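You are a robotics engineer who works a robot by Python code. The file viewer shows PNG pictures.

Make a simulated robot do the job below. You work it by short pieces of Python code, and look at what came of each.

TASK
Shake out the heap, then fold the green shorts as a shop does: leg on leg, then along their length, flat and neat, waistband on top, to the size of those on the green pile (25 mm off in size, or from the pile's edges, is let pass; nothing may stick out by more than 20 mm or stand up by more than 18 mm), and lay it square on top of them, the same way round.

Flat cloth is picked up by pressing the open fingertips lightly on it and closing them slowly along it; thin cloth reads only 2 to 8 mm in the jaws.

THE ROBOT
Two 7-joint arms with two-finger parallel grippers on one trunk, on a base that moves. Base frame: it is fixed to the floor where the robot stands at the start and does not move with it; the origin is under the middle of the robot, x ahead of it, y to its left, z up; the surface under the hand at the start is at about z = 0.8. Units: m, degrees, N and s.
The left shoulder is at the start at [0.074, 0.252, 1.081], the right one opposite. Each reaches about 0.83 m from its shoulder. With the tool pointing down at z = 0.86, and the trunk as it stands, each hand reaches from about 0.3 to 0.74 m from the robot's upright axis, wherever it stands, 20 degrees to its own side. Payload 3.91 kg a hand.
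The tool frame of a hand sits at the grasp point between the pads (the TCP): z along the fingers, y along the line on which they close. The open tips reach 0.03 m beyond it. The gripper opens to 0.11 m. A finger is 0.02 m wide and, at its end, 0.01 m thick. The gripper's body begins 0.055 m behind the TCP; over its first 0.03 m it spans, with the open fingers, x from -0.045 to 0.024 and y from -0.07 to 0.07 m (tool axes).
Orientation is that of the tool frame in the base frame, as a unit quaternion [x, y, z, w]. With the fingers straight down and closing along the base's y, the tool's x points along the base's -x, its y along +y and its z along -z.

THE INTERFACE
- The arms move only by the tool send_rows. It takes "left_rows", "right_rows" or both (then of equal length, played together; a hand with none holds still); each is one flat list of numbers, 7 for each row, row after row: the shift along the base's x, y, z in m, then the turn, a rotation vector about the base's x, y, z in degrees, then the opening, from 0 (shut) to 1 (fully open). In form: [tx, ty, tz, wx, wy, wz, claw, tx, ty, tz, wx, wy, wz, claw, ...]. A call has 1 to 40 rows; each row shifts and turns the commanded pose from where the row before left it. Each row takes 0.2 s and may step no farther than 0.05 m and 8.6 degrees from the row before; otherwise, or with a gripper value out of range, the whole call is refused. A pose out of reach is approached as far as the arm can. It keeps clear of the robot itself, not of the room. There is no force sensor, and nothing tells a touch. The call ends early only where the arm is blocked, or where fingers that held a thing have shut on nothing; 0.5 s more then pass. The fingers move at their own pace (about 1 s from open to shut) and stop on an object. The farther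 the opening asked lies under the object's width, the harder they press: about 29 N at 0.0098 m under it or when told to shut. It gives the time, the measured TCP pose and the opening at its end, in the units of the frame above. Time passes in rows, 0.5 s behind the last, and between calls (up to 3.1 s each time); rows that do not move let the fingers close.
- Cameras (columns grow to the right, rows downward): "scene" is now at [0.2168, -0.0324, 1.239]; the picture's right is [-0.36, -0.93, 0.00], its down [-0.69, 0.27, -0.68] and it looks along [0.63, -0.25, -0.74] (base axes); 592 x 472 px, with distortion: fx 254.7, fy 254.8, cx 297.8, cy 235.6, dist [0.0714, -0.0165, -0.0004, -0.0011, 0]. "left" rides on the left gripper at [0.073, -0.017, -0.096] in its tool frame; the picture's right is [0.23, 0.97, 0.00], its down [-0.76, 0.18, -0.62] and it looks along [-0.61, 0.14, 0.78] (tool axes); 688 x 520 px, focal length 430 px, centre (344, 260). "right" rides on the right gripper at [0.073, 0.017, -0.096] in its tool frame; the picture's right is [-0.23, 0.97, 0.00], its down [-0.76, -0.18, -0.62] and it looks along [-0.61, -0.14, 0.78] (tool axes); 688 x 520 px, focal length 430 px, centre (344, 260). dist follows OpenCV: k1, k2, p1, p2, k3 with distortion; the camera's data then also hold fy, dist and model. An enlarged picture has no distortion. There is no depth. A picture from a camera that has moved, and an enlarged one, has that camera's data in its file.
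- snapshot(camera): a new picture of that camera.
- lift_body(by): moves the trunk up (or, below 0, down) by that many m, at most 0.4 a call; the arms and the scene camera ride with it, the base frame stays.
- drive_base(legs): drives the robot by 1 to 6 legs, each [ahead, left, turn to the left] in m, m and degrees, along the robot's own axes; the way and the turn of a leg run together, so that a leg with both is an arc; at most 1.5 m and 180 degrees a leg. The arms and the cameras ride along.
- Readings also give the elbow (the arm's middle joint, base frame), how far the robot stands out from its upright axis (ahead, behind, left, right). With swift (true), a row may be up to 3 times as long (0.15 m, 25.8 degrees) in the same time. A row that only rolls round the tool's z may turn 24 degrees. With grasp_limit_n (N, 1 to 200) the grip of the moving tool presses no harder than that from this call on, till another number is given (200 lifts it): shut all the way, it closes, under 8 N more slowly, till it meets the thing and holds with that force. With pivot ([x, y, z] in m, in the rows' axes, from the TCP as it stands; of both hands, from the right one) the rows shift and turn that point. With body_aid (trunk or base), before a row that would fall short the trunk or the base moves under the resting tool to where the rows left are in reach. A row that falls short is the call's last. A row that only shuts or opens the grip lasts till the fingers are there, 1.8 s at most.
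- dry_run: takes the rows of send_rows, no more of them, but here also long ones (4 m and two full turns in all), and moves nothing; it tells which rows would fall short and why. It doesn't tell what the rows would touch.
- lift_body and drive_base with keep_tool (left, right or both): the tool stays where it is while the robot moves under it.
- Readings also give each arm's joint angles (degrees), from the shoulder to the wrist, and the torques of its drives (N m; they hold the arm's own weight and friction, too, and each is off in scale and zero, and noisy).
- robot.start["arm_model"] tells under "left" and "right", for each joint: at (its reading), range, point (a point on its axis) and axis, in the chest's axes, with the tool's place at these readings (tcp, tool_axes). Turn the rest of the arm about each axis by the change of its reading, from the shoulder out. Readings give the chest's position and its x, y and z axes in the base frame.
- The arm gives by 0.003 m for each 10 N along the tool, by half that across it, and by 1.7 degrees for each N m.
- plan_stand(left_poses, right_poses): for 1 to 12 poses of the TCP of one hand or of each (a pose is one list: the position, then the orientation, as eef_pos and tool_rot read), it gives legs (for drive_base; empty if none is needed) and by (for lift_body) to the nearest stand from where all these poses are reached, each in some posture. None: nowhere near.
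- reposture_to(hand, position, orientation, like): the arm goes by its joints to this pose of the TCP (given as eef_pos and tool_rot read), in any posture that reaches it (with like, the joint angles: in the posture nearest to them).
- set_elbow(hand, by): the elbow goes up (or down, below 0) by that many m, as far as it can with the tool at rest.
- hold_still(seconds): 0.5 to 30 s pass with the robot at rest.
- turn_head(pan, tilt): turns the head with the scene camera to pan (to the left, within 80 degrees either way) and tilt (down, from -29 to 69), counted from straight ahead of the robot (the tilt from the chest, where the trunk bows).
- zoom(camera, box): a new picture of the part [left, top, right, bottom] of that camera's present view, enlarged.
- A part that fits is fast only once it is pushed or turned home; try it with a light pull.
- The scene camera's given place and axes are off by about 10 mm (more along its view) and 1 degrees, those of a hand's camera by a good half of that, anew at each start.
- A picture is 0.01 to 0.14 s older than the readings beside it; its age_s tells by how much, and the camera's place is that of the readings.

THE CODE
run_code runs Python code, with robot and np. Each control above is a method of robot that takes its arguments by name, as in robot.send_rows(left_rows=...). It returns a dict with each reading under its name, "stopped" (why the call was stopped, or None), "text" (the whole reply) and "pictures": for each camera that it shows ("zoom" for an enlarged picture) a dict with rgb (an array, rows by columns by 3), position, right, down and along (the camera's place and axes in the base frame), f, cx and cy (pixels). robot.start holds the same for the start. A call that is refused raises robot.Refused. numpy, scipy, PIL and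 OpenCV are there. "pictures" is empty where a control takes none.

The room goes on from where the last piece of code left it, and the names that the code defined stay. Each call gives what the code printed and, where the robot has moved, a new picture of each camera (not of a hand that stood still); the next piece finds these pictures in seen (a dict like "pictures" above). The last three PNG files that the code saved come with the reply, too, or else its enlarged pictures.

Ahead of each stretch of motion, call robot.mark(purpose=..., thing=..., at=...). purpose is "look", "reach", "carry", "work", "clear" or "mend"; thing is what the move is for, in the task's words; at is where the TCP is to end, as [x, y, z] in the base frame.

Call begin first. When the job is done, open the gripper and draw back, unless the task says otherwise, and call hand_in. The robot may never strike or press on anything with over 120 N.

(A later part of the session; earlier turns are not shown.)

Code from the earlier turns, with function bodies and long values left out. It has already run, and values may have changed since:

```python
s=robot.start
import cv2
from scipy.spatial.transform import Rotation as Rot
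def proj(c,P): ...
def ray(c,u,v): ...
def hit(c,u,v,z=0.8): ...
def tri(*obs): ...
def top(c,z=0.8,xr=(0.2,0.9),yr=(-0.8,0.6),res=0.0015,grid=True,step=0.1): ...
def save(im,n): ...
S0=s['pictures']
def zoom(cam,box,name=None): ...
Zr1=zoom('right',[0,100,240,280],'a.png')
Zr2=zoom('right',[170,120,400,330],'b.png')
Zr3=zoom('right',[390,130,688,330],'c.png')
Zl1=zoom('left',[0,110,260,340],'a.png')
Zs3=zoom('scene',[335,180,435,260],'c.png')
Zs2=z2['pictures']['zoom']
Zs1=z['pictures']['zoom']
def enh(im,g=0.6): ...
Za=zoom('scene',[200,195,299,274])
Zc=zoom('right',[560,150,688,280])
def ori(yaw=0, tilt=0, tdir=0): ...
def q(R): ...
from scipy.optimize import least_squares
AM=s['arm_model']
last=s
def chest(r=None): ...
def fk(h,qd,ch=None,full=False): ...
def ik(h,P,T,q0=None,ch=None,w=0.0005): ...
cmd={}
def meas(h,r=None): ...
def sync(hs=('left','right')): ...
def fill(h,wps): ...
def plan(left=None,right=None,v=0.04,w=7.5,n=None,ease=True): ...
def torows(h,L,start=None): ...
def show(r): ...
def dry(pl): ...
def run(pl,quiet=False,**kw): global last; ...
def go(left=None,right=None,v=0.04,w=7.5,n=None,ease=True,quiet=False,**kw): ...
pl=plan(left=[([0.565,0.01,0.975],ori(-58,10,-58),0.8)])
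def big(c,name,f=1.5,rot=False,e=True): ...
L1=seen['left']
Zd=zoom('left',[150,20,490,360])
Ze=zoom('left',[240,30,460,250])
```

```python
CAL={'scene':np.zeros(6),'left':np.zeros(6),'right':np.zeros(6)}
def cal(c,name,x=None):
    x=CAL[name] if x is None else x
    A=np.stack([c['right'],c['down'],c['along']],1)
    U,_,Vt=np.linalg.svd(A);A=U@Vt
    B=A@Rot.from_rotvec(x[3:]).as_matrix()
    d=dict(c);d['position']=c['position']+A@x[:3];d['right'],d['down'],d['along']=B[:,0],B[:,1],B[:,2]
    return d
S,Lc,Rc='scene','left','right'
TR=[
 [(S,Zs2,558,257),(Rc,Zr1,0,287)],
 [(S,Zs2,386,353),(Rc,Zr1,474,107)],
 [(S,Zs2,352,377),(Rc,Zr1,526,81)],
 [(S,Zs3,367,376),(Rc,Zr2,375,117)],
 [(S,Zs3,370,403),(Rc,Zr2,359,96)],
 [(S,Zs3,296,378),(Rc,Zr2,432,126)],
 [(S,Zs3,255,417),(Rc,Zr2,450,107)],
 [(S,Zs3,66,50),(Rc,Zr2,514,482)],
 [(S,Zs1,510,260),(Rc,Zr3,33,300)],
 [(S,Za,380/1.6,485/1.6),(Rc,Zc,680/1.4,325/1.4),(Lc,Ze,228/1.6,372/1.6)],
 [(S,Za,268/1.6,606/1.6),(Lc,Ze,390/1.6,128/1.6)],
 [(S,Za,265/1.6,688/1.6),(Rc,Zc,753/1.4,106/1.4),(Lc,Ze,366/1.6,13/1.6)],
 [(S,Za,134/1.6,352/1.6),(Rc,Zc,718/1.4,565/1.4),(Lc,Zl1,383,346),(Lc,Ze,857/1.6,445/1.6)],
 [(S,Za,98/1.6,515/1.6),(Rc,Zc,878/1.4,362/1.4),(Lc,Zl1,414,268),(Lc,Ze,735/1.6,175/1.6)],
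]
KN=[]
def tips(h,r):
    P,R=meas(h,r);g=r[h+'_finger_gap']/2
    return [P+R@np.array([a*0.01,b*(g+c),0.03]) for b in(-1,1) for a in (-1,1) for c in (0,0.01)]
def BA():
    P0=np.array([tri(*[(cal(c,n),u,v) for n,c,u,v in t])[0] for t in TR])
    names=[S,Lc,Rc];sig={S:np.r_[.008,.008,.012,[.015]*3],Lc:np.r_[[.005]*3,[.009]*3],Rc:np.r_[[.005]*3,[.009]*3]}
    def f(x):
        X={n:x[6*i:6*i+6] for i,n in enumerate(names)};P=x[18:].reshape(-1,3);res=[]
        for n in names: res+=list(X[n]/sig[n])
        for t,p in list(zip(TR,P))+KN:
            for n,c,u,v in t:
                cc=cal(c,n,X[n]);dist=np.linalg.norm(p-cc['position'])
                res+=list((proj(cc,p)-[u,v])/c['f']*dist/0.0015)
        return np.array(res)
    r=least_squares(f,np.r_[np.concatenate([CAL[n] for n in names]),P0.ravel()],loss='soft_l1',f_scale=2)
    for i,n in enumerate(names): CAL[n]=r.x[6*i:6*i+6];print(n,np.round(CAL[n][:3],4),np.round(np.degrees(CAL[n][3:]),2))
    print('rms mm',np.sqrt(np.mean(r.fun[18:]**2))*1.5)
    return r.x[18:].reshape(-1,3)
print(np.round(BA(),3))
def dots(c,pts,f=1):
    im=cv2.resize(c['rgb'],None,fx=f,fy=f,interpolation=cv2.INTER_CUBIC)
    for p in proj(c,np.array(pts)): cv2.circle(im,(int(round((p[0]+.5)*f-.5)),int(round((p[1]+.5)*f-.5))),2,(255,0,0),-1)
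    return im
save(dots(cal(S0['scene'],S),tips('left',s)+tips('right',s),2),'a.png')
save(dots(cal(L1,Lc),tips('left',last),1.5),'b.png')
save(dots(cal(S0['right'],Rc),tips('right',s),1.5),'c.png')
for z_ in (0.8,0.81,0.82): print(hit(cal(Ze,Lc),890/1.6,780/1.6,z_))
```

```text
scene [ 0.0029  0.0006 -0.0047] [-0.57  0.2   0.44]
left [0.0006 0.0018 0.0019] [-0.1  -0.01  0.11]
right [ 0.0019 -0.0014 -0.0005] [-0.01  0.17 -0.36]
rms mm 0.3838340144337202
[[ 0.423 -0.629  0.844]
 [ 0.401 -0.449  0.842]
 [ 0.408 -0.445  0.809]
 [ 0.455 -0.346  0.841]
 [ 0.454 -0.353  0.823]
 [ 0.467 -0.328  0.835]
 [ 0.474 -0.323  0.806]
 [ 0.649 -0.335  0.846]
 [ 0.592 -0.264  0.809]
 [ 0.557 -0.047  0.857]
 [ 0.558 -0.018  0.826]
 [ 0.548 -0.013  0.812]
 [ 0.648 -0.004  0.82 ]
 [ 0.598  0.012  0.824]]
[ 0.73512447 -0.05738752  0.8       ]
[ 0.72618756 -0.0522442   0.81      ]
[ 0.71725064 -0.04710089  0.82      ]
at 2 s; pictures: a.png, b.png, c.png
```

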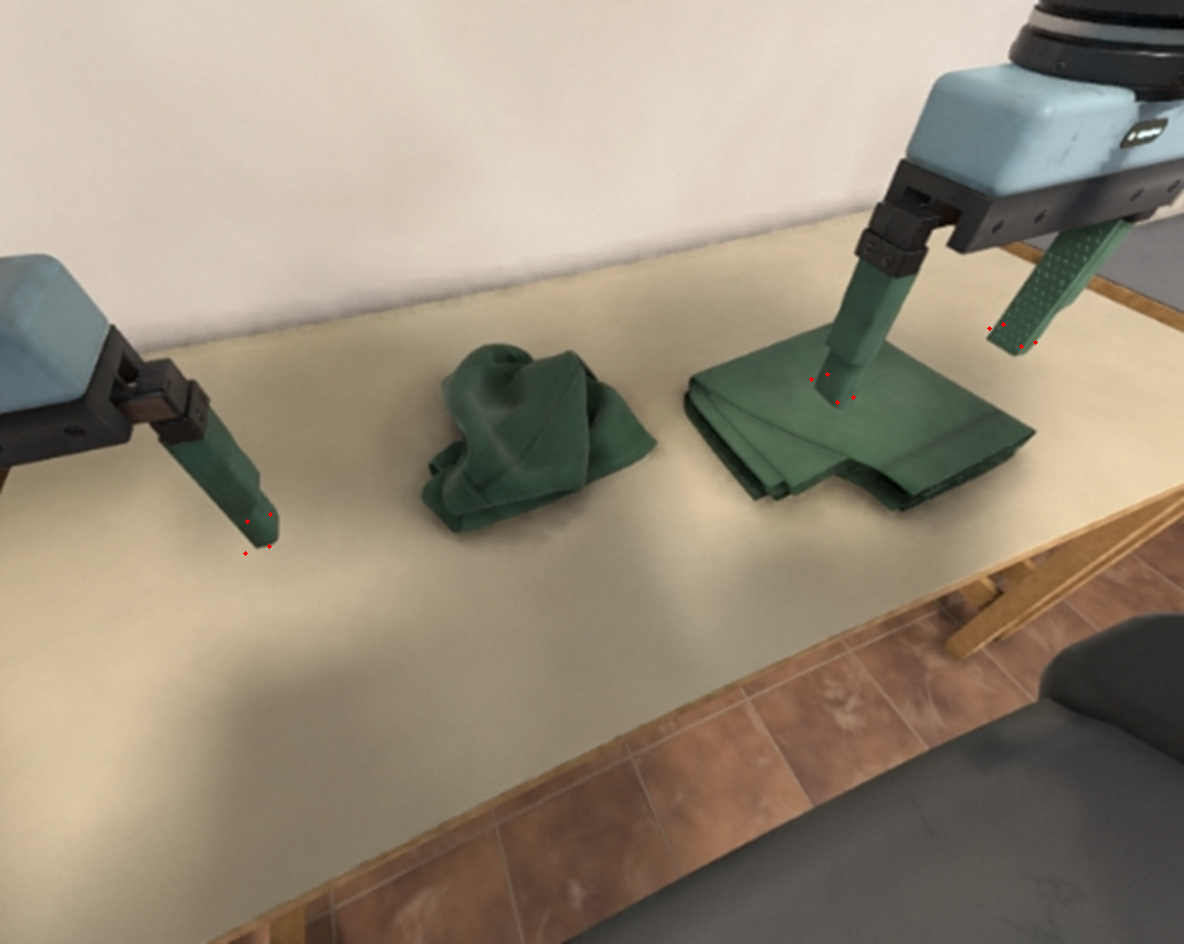

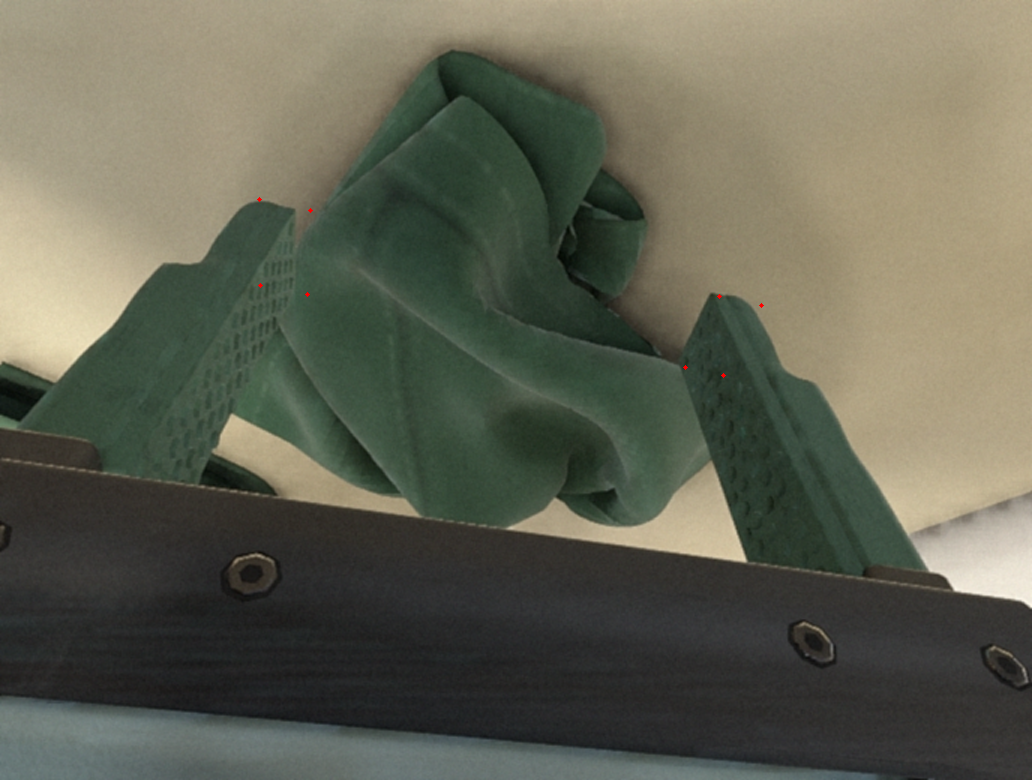

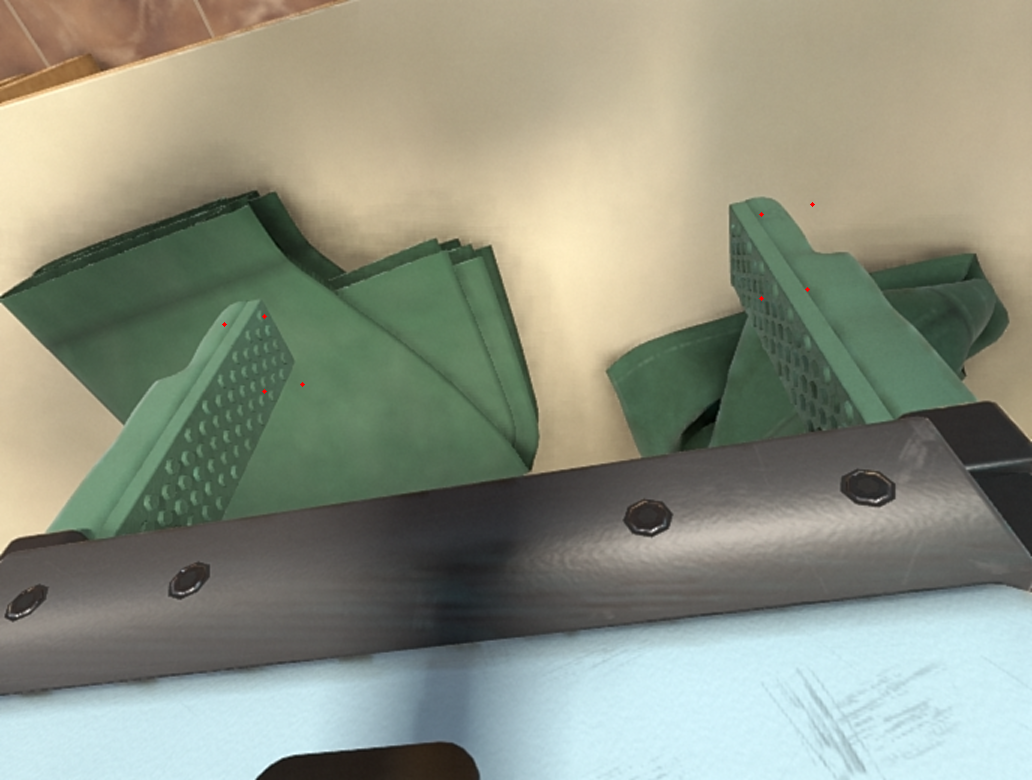

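```python
def tp(h,r,a,b):
    P,R=meas(h,r);g=r[h+'_finger_gap']/2
    return P+R@np.array([a*0.0095,b*g,0.03])
r1=last
k=lambda v:(v+0.5)/1.5-0.5
KN=[([(Lc,L1,k(294),k(209))],tp('left',r1,1,-1)),([(Lc,L1,k(293),k(293))],tp('left',r1,-1,-1)),
    ([(Lc,L1,k(712),k(294))],tp('left',r1,1,1)),([(Lc,L1,k(681),k(363))],tp('left',r1,-1,1)),
    ([(Lc,S0['left'],161,132)],tp('left',s,1,-1)),([(Lc,S0['left'],504,202)],tp('left',s,1,1)),([(Lc,S0['left'],480,247)],tp('left',s,-1,1)),
    ([(Rc,S0['right'],k(260),k(300))],tp('right',s,1,-1)),([(Rc,S0['right'],k(294),k(362))],tp('right',s,-1,-1)),
    ([(Rc,S0['right'],k(729),k(205))],tp('right',s,1,1)),([(Rc,S0['right'],k(731),k(285))],tp('right',s,-1,1)),
    ([(S,Zs2,486,119)],tp('right',s,-1,-1)),([(S,Zs2,529,145)],tp('right',s,1,-1)),
    ([(S,S0['scene'],128.3,273.2)],tp('left',s,1,-1))]
PP=BA();print(np.round(PP,3))
for t,p in KN:
    n,c,u,v=t[0];print(n,np.round(proj(cal(c,n),p)-[u,v],1))
```

```text
scene [-0.002   0.0018 -0.0099] [-0.04  0.56 -0.25]
left [0.0034 0.0015 0.0029] [-0.3  -0.33  0.  ]
right [ 0.0075  0.0022 -0.0063] [-0.23 -0.31 -0.96]
rms mm 0.45202411030285516
[[ 0.424 -0.624  0.86 ]
 [ 0.402 -0.447  0.853]
 [ 0.409 -0.443  0.82 ]
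 [ 0.455 -0.345  0.851]
 [ 0.455 -0.352  0.833]
 [ 0.467 -0.326  0.844]
 [ 0.475 -0.322  0.815]
 [ 0.65  -0.333  0.855]
 [ 0.592 -0.262  0.817]
 [ 0.557 -0.045  0.86 ]
 [ 0.559 -0.017  0.828]
 [ 0.548 -0.012  0.815]
 [ 0.648 -0.002  0.824]
 [ 0.598  0.013  0.828]]
left [2.8 0.1]
left [ 2.4 -2. ]
left [-0.4  1.7]
left [-1.5  1. ]
left [ 1.1 -0.6]
left [-1.   1.1]
left [-0.7  0.4]
right [-1.1  0.2]
right [-0.9  0.9]
right [2.7 0.6]
right [ 2.1 -1.1]
scene [ 0.4 -1.1]
scene [-0.7  0.1]
scene [-0.1  0.8]
at 2 s; pictures: none, as the robot has not moved
```

```python
for P,R in (([0.55,0.02,1.35],ori(0,45,-45)),([0.52,0.05,1.35],ori(0,35,-60)),([0.52,0.05,1.38],ori(0,45,-70)),([0.5,0.05,1.36],ori(0,20,-70))):
    x,e=ik('left',np.array(P),R);print(np.round(x),round(e,4))
Rg=ori(-56,8,-58)
pl=plan(left=[([0.570,-0.026,0.90],Rg,0.75),([0.573,-0.031,0.864],Rg,0.75)],v=[0.035,0.02])
if dry(pl):
    robot.mark(purpose='reach',thing='waistband of the green shorts',at=[0.573,-0.031,0.864])
    r=run(pl)
    save(r['pictures']['left']['rgb'],'a.png');L2=r['pictures']['left']
    r=go(left=[(None,None,0.0)],n=7,ease=False)
```

```text
[ 159.   16.  -74.   66.  -75.   83. -120.] 0.0
[ 161.   17.  -74.   59.  -63.   95. -122.] 0.0
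[ 159.   18.  -70.   56.  -59.   91. -122.] 0.0
[ 167.    5.  -82.   37.  -57.  113. -130.] 0.0
dry 6 every row is in reach
t 3.9 stopped None
left [ 0.5721 -0.0306  0.8632] err [-0.0009  0.0004 -0.0008] 0.2 gap 0.083 q [120.4, 6.6, -94.8, 73.0, -90.4, 77.1, -169.3] tq [22.5, 1.5, 7.68, -0.26, -0.12, 0.18, 0.05]
right [ 0.3636 -0.2844  1.1029] err [0. 0. 0.] 0.0 gap 0.11 q [19.7, 128.9, 37.3, 123.0, 133.0, -85.2, 48.1] tq [12.7, 8.65, 4.98, -5.67, -0.19, 0.03, 0.15]
base [-0.0015, -0.0002, -0.3] chest [0.0567, 0.0, 1.0925]
Traceback (most recent call last):
  File "code14", line 9, in <module>
    save(r['pictures']['left']['rgb'],'a.png');L2=r['pictures']['left']
         ~~~~~~~~~~~~~^^^^^^^^
KeyError: 'left'
at 4 s; pictures: scene, left
```

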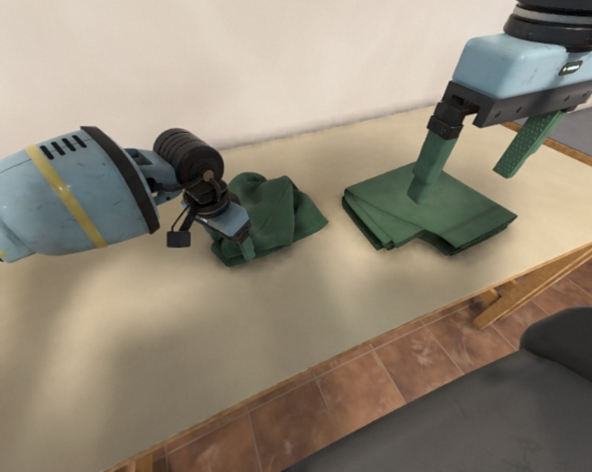

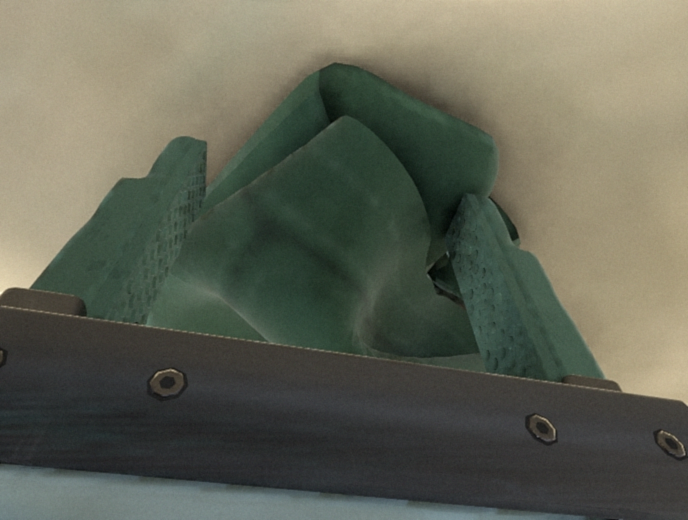

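```python
L2=seen['left']
print('tip',tri((cal(Ze,Lc),390/1.6,128/1.6),(cal(L2,Lc),345,115)))
print('low',tri((cal(Ze,Lc),366/1.6,13/1.6),(cal(L2,Lc),337,63)))
print('centre',tri((cal(Ze,Lc),228/1.6,372/1.6),(cal(L2,Lc),268,217)))
robot.mark(purpose='reach',thing='waistband of the green shorts',at=[0.573,-0.031,0.86])
r=go(left=[([0.573,-0.031,0.860],None,0.0)],n=6,ease=False)
```

```text
tip (array([ 0.55964454, -0.01756075,  0.82378877]), [0.0009019986104686658, 0.0009019986104686734])
low (array([ 0.54698253, -0.00836017,  0.82375337]), [0.0007770394151711663, 0.0007770394151711434])
centre (array([ 0.56553597, -0.06049964,  0.83268593]), [0.0011722861704889375, 0.0011722861704889355])
t 16.5 stopped None
left [ 0.5733 -0.0313  0.8596] err [ 0.0003 -0.0003 -0.0004] 0.3 gap 0.0067 q [121.1, 6.1, -96.3, 72.0, -88.8, 76.2, -169.9] tq [22.79, 0.96, 8.27, -0.63, 0.0, 0.34, 0.06]
right [ 0.3636 -0.2845  1.1029] err [ 0.     -0.0001  0.    ] 0.0 gap 0.11 q [19.8, 128.9, 37.4, 123.0, 133.1, -85.3, 48.1] tq [12.78, 9.07, 4.9, -5.76, -0.22, 0.0, 0.12]
base [-0.0015, -0.0002, -0.3] chest [0.0569, 0.0, 1.0918]
at 17 s; pictures: scene, left
```

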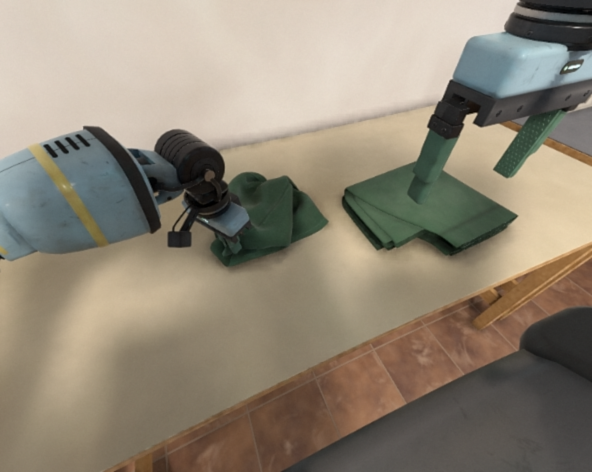

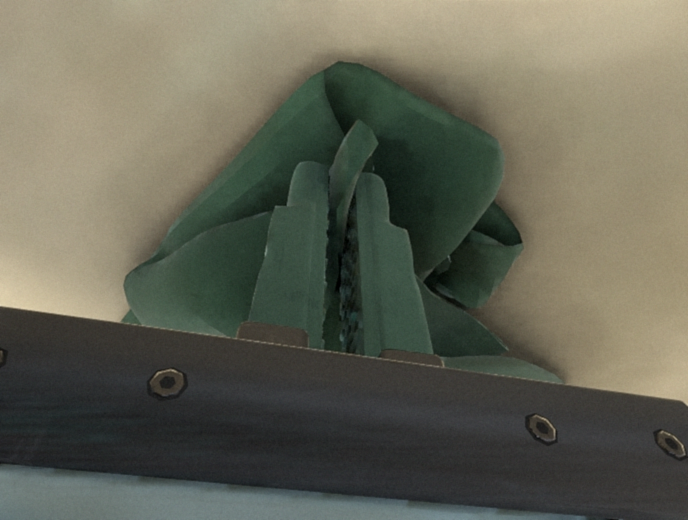

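```python
pl=plan(left=[([0.57,-0.035,0.96],ori(-52,8,-58)),([0.53,0.02,1.37],ori(0,38,-65))],v=[0.03,0.045])
if dry(pl):
    robot.mark(purpose='work',thing='heap of green shorts (lift to shake out)',at=[0.53,0.02,1.37])
    r=run(pl)
    last=robot.turn_head(pan=0,tilt=20)
```

```text
dry 14 every row is in reach
t 19.9 stopped None
left [0.5299 0.02   1.3698] err [-0.0001 -0.     -0.0002] 0.3 gap 0.0067 q [160.9, 9.2, -71.0, 46.6, -63.8, 96.4, -124.9] tq [19.08, 3.11, 6.13, -1.27, 0.01, -1.17, 0.02]
right [ 0.3637 -0.2844  1.1028] err [ 0.0001  0.     -0.0001] 0.0 gap 0.11 q [19.8, 128.9, 37.4, 122.9, 133.1, -85.3, 48.1] tq [13.15, 8.5, 5.03, -5.75, -0.2, -0.02, 0.16]
base [-0.0015, -0.0002, -0.3] chest [0.0571, 0.0, 1.0916]
at 21 s; pictures: scene, left
```

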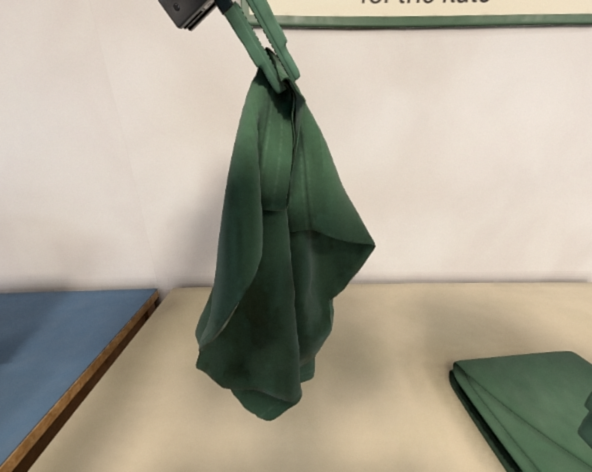

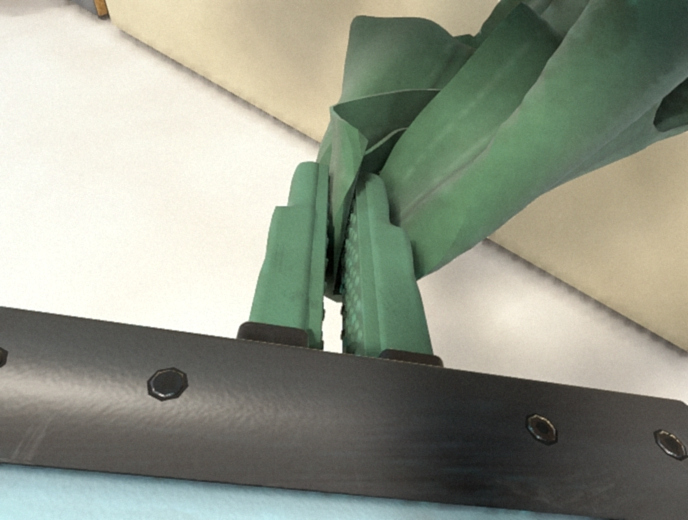

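```python
S2=seen['scene'];L3=seen['left']
Zf=zoom('scene',[170,30,420,270]);big(Zf,'a.png',1.8)
Zg=zoom('scene',[160,200,420,430]);big(Zg,'b.png',1.6)
Zh=zoom('left',[290,0,688,300]);big(Zh,'c.png',1.5)
```

```text
at 25 s; pictures: a.png, b.png, c.png
```

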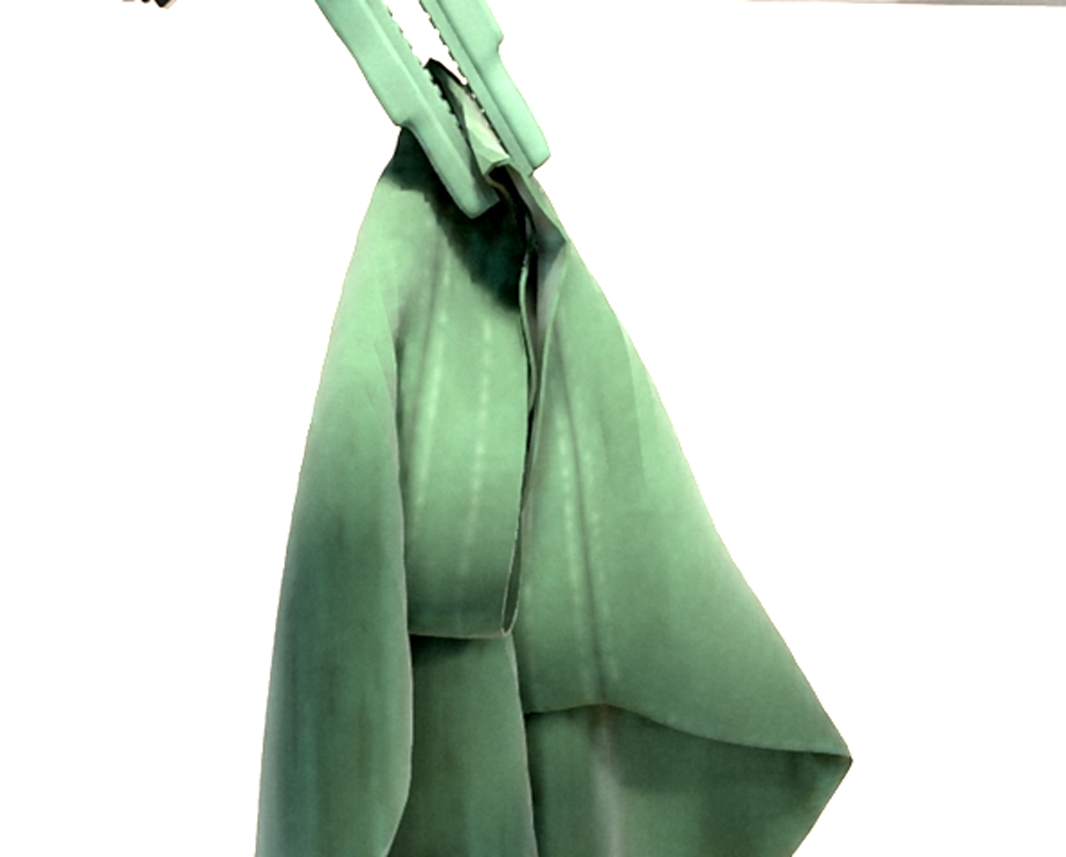

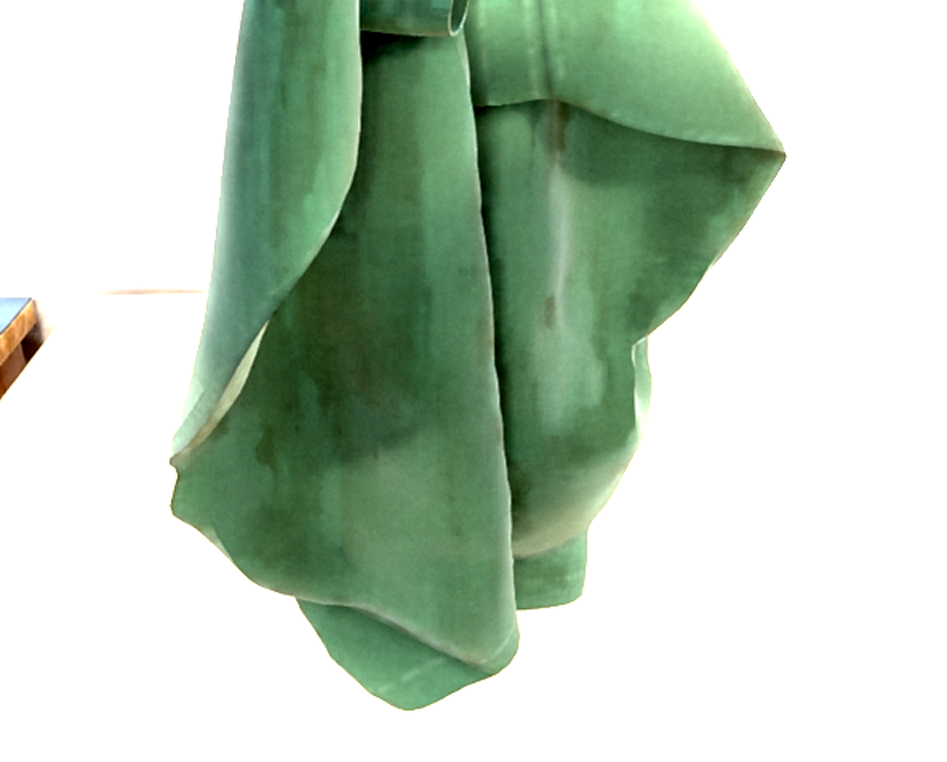

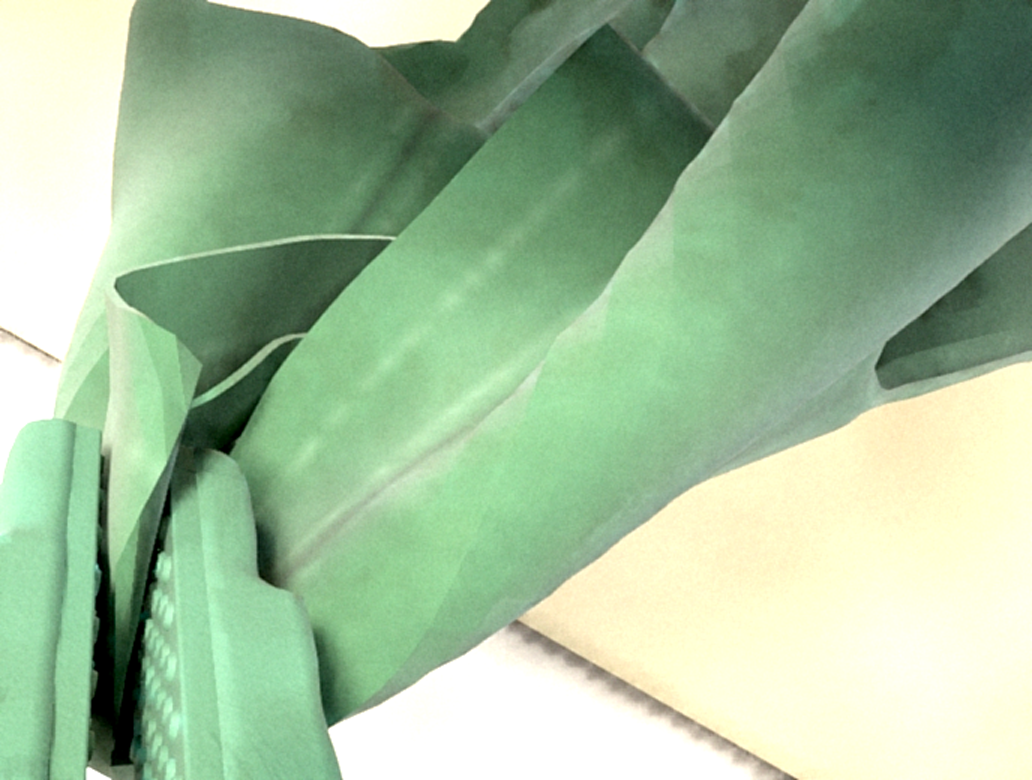

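```python
def T2(*o):
    p,e=tri(*[(cal(c,n),u,v) for n,c,u,v in o]);return np.round(p,4),np.round(e,4)
print('corner',T2((S,Zf,507/1.8,635/1.8),(Lc,Zh,607/1.5,25/1.5)))
print('R point',T2((S,Zf,852/1.8,760/1.8),(Lc,Zh,133/1.5,0/1.5)))
print('R band line end',T2((S,Zf,603/1.8,705/1.8),(Lc,Zh,428/1.5,100/1.5)))
print('top kink',T2((S,Zf,567/1.8,241/1.8),(Lc,Zh,113/1.5,283/1.5)))
# epipolar help: rays of scene points drawn in the left picture
def epi(c1,n1,pts,c2,n2,f,name,zr=(0.15,0.7)):
    im=cv2.resize(enh(c2['rgb']),None,fx=f,fy=f,interpolation=cv2.INTER_CUBIC)
    a=cal(c1,n1);b=cal(c2,n2)
    for (u,v),col in zip(pts,[(255,0,0),(0,0,255),(255,0,255),(255,128,0),(0,0,0),(0,200,255)]):
        d=ray(a,u,v)
        for t in np.arange(zr[0],zr[1],0.01):
            p=proj(b,a['position']+t*d)*f
            if abs(p).max()<5000:
                cv2.circle(im,(int(p[0]),int(p[1])),2,col,-1)
                if round(t*100)%5==0: cv2.putText(im,'%.2f'%t,(int(p[0])+3,int(p[1])),0,0.45,col,1)
    save(im,name)
Zi=zoom('left',[300,0,620,160])
epi(Zf,S,[(507/1.8,635/1.8),(410/1.8,632/1.8),(603/1.8,705/1.8),(527/1.8,713/1.8),(526/1.8,400/1.8)],Zi,Lc,1.6,'a.png')
Zj=zoom('scene',[235,150,335,250]);big(Zj,'b.png',1.6)
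Zk=robot.snapshot(camera='right')['pictures']['right'];save(Zk['rgb'],'c.png')
```

```text
corner (array([0.5127, 0.0081, 1.2177]), array([0.0015, 0.0015]))
R point (array([ 0.5762, -0.1295,  1.1533]), array([0.0046, 0.0046]))
R band line end (array([ 0.5519, -0.0276,  1.1831]), array([0.0039, 0.0039]))
top kink (array([ 0.5212, -0.0096,  1.3283]), array([0.0025, 0.0025]))
at 28 s; pictures: a.png, b.png, c.png
```

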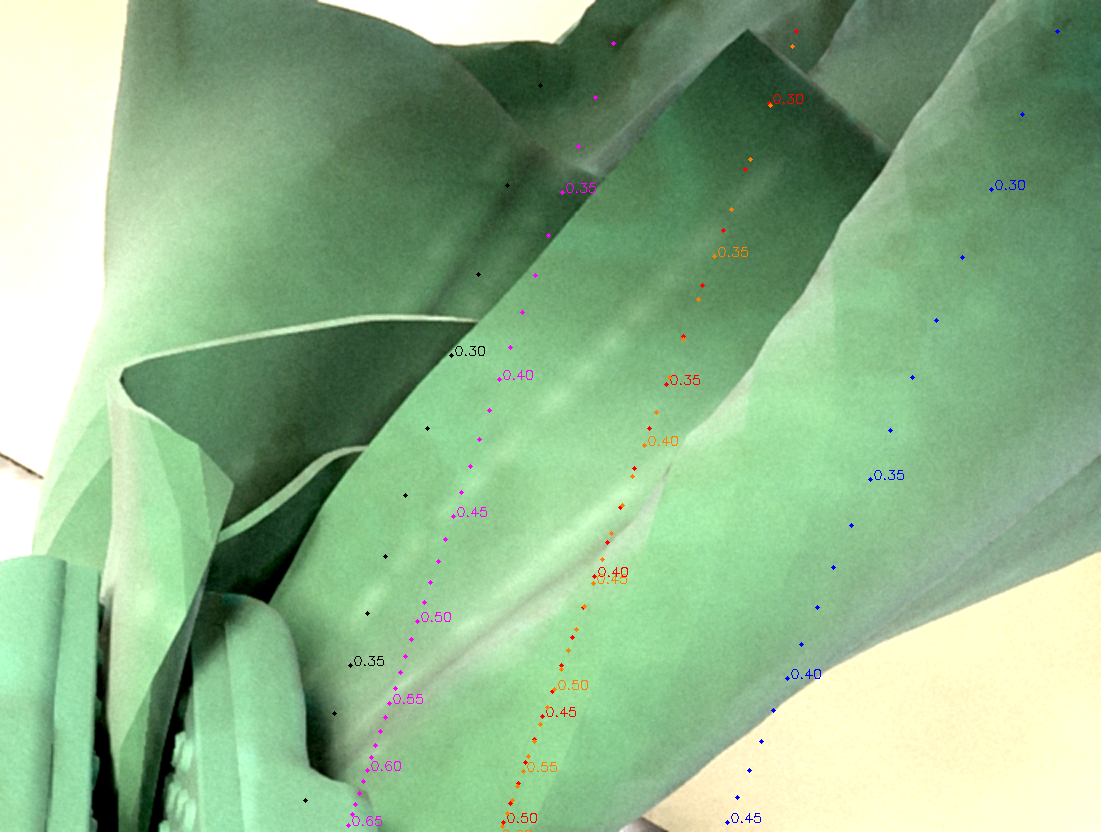

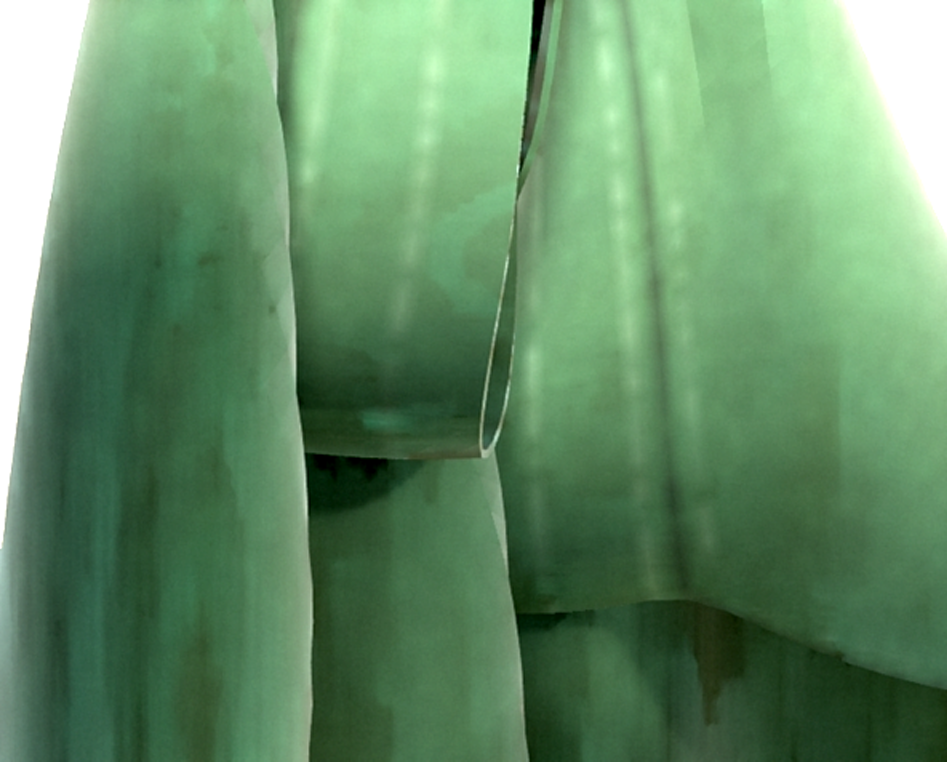

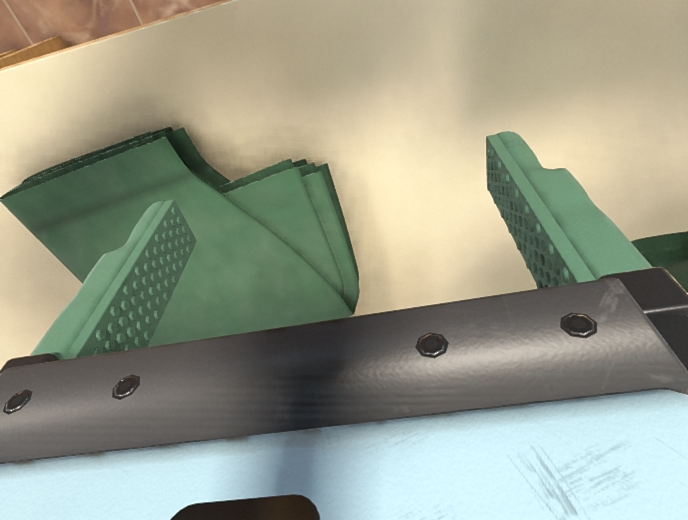

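```python
def path_ik(h,L,q0=None,ch=None,every=2):
    qq=np.array(q0 if q0 is not None else last[h+'_joint angles'],float);worst=0
    for i,(P,R,c) in enumerate(L):
        qq,e=ik(h,P,R,qq,ch);worst=max(worst,e)
    return np.round(qq),round(worst,4)
for yaw in (70,-110):
    Rr=ori(yaw,85,70)
    zt=Rr[:,2]
    C=np.array([0.513,0.012,1.24])
    pl=plan(right=[(C-0.10*zt,Rr,0.4),(C,Rr,0.4),([0.5,-0.12,1.40],ori(90 if yaw>0 else -90,40,60),0.4),([0.45,-0.17,1.38],ori(90 if yaw>0 else -90,30,30),0.4),([0.66,-0.17,0.85],ori(90 if yaw>0 else -90,0,0),0.4)])
    print(yaw,path_ik('right',pl['right']));dry(pl)
for x in (0.95,1.0,1.05):
    r=robot.plan_stand(left_poses=[[x,0.22,0.84]+q(ori(90,0,0))],right_poses=[[x,-0.16,0.84]+q(ori(90,0,0))]);print(x,r['text'])
```

```text
70 (array([-64., 145.,  90.,  80.,  86., -76., -44.]), np.float64(0.0575))
dry 42 right hand would fall short: row 12, 13, 19, 20, 21 (row 12: joint 2 at its end (1 is at the shoulder); short by 0.048 m and 12.0 degrees; another posture of the arm reaches the last pose; with body_aid the robot looks for a place from which the rows are in reach)
-110 (array([-64., 145.,  90.,  80.,  86., -76., 136.]), np.float64(0.0575))
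dry 45 right hand would fall short: row 13, 14, 15, 21, 22, 23 (row 13: joint 2 at its end (1 is at the shoulder); short by 0.013 m and 3.0 degrees; another posture of the arm reaches the last pose; with body_aid the robot looks for a place from which the rows are in reach)
0.95 legs: None
by: None
1.0 legs: None
by: None
1.05 legs: None
by: None
at 28 s; pictures: scene
```

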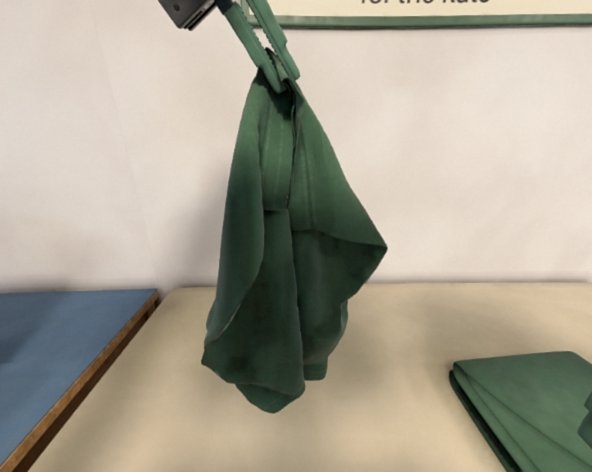

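```python
def sols(h,P,R,ch=None,N=40,seed=0):
    rg=np.array(AM[h]['range']);rs=np.random.RandomState(seed);out=[]
    for i in range(N):
        x,e=ik(h,np.array(P),R,rs.uniform(rg[:,0],rg[:,1]),ch,w=0.0002)
        if e<0.001:
            m=np.min(np.minimum(x-rg[:,0],rg[:,1]-x));out.append((m,x,fk(h,x,ch,True)[2][3]))
    out.sort(key=lambda a:-a[0]);return out
for yaw in (70,-110):
    Rr=ori(yaw,85,70);print(yaw)
    for m,x,el in sols('right',C-0.10*Rr[:,2],Rr)[:10]: print(round(m),np.round(x),np.round(el,2))
for yaw in (90,0,-90):
    print('table',yaw)
    for m,x,el in sols('right',[0.62,-0.17,0.84],ori(yaw))[:6]: print(round(m),np.round(x),np.round(el,2))
```

```text
70
27 [108.  42. -37. 117.  96. -49.   5.] [ 0.33 -0.46  1.05]
27 [ 96.  17. -11. 117.  81. -78.   4.] [ 0.38 -0.35  0.97]
23 [-29. 124.  88. 117. 137. -19. -21.] [ 0.26 -0.51  1.19]
23 [-27. 124.  86. 117. 140. -18. -24.] [ 0.25 -0.51  1.19]
22 [-44. 125. 106. 117. 119. -26.  -6.] [ 0.28 -0.51  1.15]
14 [156.  56. -98. 117. -35.  17. 152.] [ 0.25 -0.51  1.2 ]
6 [ 13. 141.  32. 117.  65.  29.  65.] [ 0.18 -0.45  1.33]
6 [ 14. 141.  32. 117.  66.  29.  65.] [ 0.18 -0.45  1.33]
5 [ 14. 142.  31. 117.  66.  29.  65.] [ 0.18 -0.45  1.33]
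5 [ 14. 142.  31. 117.  67.  30.  64.] [ 0.18 -0.44  1.33]
-110
27 [130.  54. -66. 117. -67.  30.  -3.] [ 0.29 -0.51  1.13]
27 [129.  54. -64. 117. -68.  31.  -2.] [ 0.29 -0.5   1.12]
27 [114.  47. -45. 117. -80.  43.   4.] [ 0.32 -0.48  1.07]
27 [114.  47. -45. 117. -79.  42.   4.] [ 0.32 -0.48  1.07]
27 [113.  46. -44. 117. -80.  43.   4.] [ 0.32 -0.48  1.07]
27 [ 97.  23. -16. 117. -96.  72.   5.] [ 0.37 -0.38  0.98]
27 [ 97.  22. -15. 117. -97.  73.   5.] [ 0.37 -0.37  0.98]
22 [-14. 125.  70. 117. -10.  15. -50.] [ 0.23 -0.51  1.23]
19 [ -5. 128.  59. 117.  16.  15. -74.] [ 0.22 -0.5   1.25]
18 [ -2. 129.  54. 117.  27.  16. -83.] [ 0.21 -0.49  1.26]
table 90
33 [ 129.   23. -114.   72.  104.  -73.  -45.] [ 0.39 -0.36  1.11]
32 [ 129.   23. -115.   72.  -75.   73.  135.] [ 0.39 -0.36  1.11]
18 [105.  24. -71.  72.  72. -97. -46.] [ 0.38 -0.36  1.  ]
9 [  96.   20.  -54.   72. -122.  106.  130.] [ 0.37 -0.34  0.96]
9 [  96.   20.  -53.   72.   58. -106.  -50.] [ 0.37 -0.34  0.96]
8 [  95.   19.  -52.   72.   57. -107.  -51.] [ 0.37 -0.34  0.96]
table 0
35 [ 128.   23. -112.   72.  -77.   74. -135.] [ 0.39 -0.36  1.11]
32 [ 119.   26.  -96.   72.  -89.   83. -134.] [ 0.39 -0.37  1.07]
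27 [ 132.   22. -120.   72.  -71.   69. -136.] [ 0.39 -0.35  1.13]
23 [ 134.   20. -124.   72.  113.  -67.   43.] [ 0.39 -0.34  1.14]
19 [ 106.   24.  -73.   72. -107.   96. -136.] [ 0.38 -0.36  1.01]
16 [102.  23. -66.  72.  68. -99.  43.] [ 0.38 -0.36  0.99]
table -90
37 [ 127.   24. -110.   72.  -79.   75.  -45.] [ 0.39 -0.36  1.1 ]
32 [119.  26. -96.  72. -89.  83. -44.] [ 0.39 -0.37  1.07]
23 [ 134.   20. -124.   72.  -67.   67.  -47.] [ 0.39 -0.34  1.14]
19 [ 136.   19. -128.   72.  -64.   65.  -48.] [ 0.39 -0.34  1.15]
13 [ 139.   17. -134.   72.  -58.   62.  -50.] [ 0.39 -0.33  1.16]
12 [  98.   21.  -59.   72.   62. -103.  131.] [ 0.38 -0.35  0.97]
at 28 s; pictures: none, as the robot has not moved
```

```python
Rr=ori(70,85,70);Ppre=C-0.12*Rr[:,2]
qt,e=ik('right',Ppre,Rr,[112,45,-45,117,100,-45,5]);print(np.round(qt),e,Ppre)
q0=np.array(last['right_joint angles'])
for u in np.linspace(0,1,9):
    P,T,pts=fk('right',q0+(qt-q0)*u,full=True);print(np.round(P,2),np.round(T[:,2],2),np.round(pts[3],2))
L=[(Ppre,Rr,0)]
cm=cmd['right'];cmd['right']=(Ppre,Rr,1)
pl=plan(right=[(C,Rr,0.4),([0.5,-0.12,1.40],ori(90,40,60),0.4),([0.45,-0.17,1.38],ori(90,30,30),0.4),([0.66,-0.17,0.85],ori(90,0,0),0.4)])
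cmd['right']=cm
qq=qt
for P,R,c in pl['right'][::3]:
    qq,e=ik('right',P,R,qq);print(np.round(P,2),np.round(qq),round(e,4))
```

```text
[111.  49. -41. 118. 103. -45.   2.] 2.7139709786245235e-07 [ 0.47211376 -0.10033402  1.25045869]
[ 0.36 -0.28  1.1 ] [ 0.01  0.   -1.  ] [ 0.14 -0.5   1.3 ]
[ 0.38 -0.32  1.12] [ 0.19  0.17 -0.97] [ 0.1  -0.54  1.25]
[ 0.4  -0.35  1.12] [ 0.35  0.33 -0.88] [ 0.08 -0.56  1.2 ]
[ 0.42 -0.35  1.13] [ 0.48  0.47 -0.74] [ 0.08 -0.58  1.14]
[ 0.44 -0.34  1.14] [ 0.55  0.6  -0.58] [ 0.1  -0.58  1.09]
[ 0.47 -0.31  1.15] [ 0.57  0.71 -0.42] [ 0.15 -0.58  1.05]
[ 0.49 -0.25  1.18] [ 0.53  0.8  -0.27] [ 0.2  -0.56  1.03]
[ 0.49 -0.18  1.21] [ 0.45  0.88 -0.15] [ 0.26 -0.53  1.04]
[ 0.47 -0.1   1.25] [ 0.34  0.94 -0.09] [ 0.31 -0.49  1.06]
[ 0.48 -0.08  1.25] [113.  46. -43. 117. 100. -44.   4.] 0.0
[0.51 0.   1.25] [119.  32. -51. 107.  90. -45.   8.] 0.0
[ 0.51 -0.05  1.32] [136.  29. -49.  89. 105. -75.  -9.] 0.0
[ 0.5  -0.11  1.39] [ 154.   22.  -53.   62.  107. -103.  -29.] 0.0
[ 0.45 -0.17  1.38] [ 165.   28.  -66.   72.  107. -113.  -32.] 0.0
[ 0.49 -0.17  1.28] [ 154.   34.  -69.   86.  106. -108.  -29.] 0.0
[ 0.54 -0.17  1.16] [ 143.   36.  -75.   91.  101. -101.  -31.] 0.0
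[ 0.58 -0.17  1.05] [134.  34. -81.  88.  95. -96. -35.] 0.0
[ 0.62 -0.17  0.94] [125.  29. -87.  76.  90. -90. -42.] 0.0
[ 0.66 -0.17  0.85] [117.  19. -91.  56.  88. -86. -53.] 0.0
at 28 s; pictures: none, as the robot has not moved
```

```python
robot.mark(purpose='reach',thing='waistband corner of the green shorts',at=[float(a) for a in C])
last=robot.reposture_to(hand='right',position=[float(a) for a in Ppre],orientation=q(Rr),like=[float(a) for a in qt])
cmd['right']=(Ppre,Rr,1.0);show(last)
```

```text
t 31.7 stopped None
left [0.5303 0.0201 1.3694] err [ 0.0003  0.0001 -0.0006] 0.3 gap 0.0068 q [160.9, 9.3, -71.0, 46.6, -63.8, 96.4, -124.9] tq [20.31, 2.25, 5.65, -1.59, 0.1, -0.98, -0.03]
right [ 0.4723 -0.1001  1.2502] err [ 0.0002  0.0002 -0.0003] 0.1 gap 0.11 q [9.6, 131.9, 39.8, 117.8, 46.2, 23.1, 80.3] tq [16.78, 7.7, 5.9, -5.76, 0.16, 0.16, 0.13]
base [-0.0015, -0.0002, -0.3] chest [0.0572, 0.0, 1.0914]
at 32 s; pictures: scene, right
```

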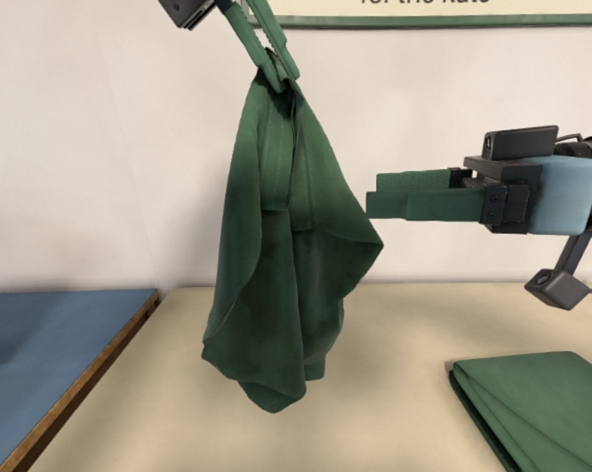

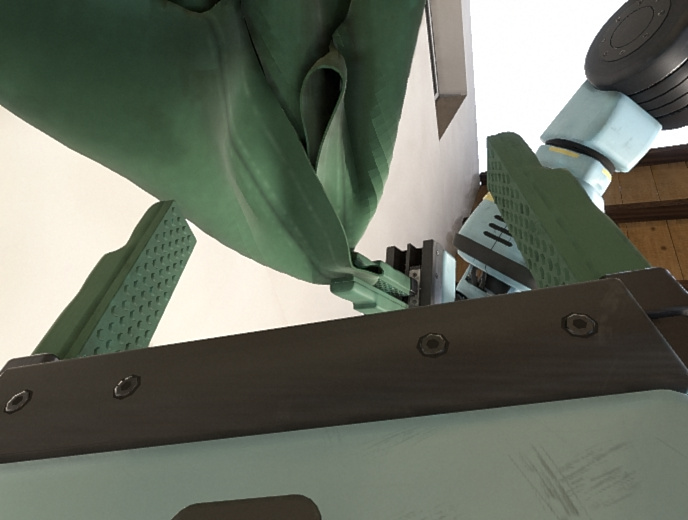

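```python
print(last['text'])
Zm=zoom('right',[230,0,430,200]);big(Zm,'a.png',1.6,rot=False)
Zn=zoom('scene',[235,150,335,250]);big(Zn,'b.png',1.6)
```

```text
time_s: 31.7
left_eef_pos: [0.5303, 0.0201, 1.3694]
left_tool_rot: [0.0, 0.946, -0.293, 0.136]
left_finger_gap: 0.0068
left_joint angles: [160.9, 9.3, -71.0, 46.6, -63.8, 96.4, -124.9]
left_joint torques: [20.31, 2.25, 5.65, -1.59, 0.1, -0.98, -0.03]
left_elbow: [0.3231, 0.2779, 1.3021]
right_eef_pos: [0.4723, -0.1001, 1.2502]
right_tool_rot: [-0.423, 0.604, 0.388, 0.553]
right_finger_gap: 0.11
right_joint angles: [9.6, 131.9, 39.8, 117.8, 46.2, 23.1, 80.3]
right_joint torques: [16.78, 7.7, 5.9, -5.76, 0.16, 0.16, 0.13]
right_elbow: [0.1821, -0.4872, 1.2929]
trunk travel left (down, up): [-0.345, 0.169]
robot x, y, heading: [-0.0015, -0.0002, -0.3]
stands out: [0.56, 0.31, 0.36, 0.57]
chest position: [0.0572, 0.0, 1.0914]
chest axes: [[0.8565, 0.0, -0.5161], [0.0, 1.0, 0.0], [0.5161, 0.0, 0.8565]]
head pan, tilt: [-0.1, 19.9]
at 32 s; pictures: a.png, b.png
```

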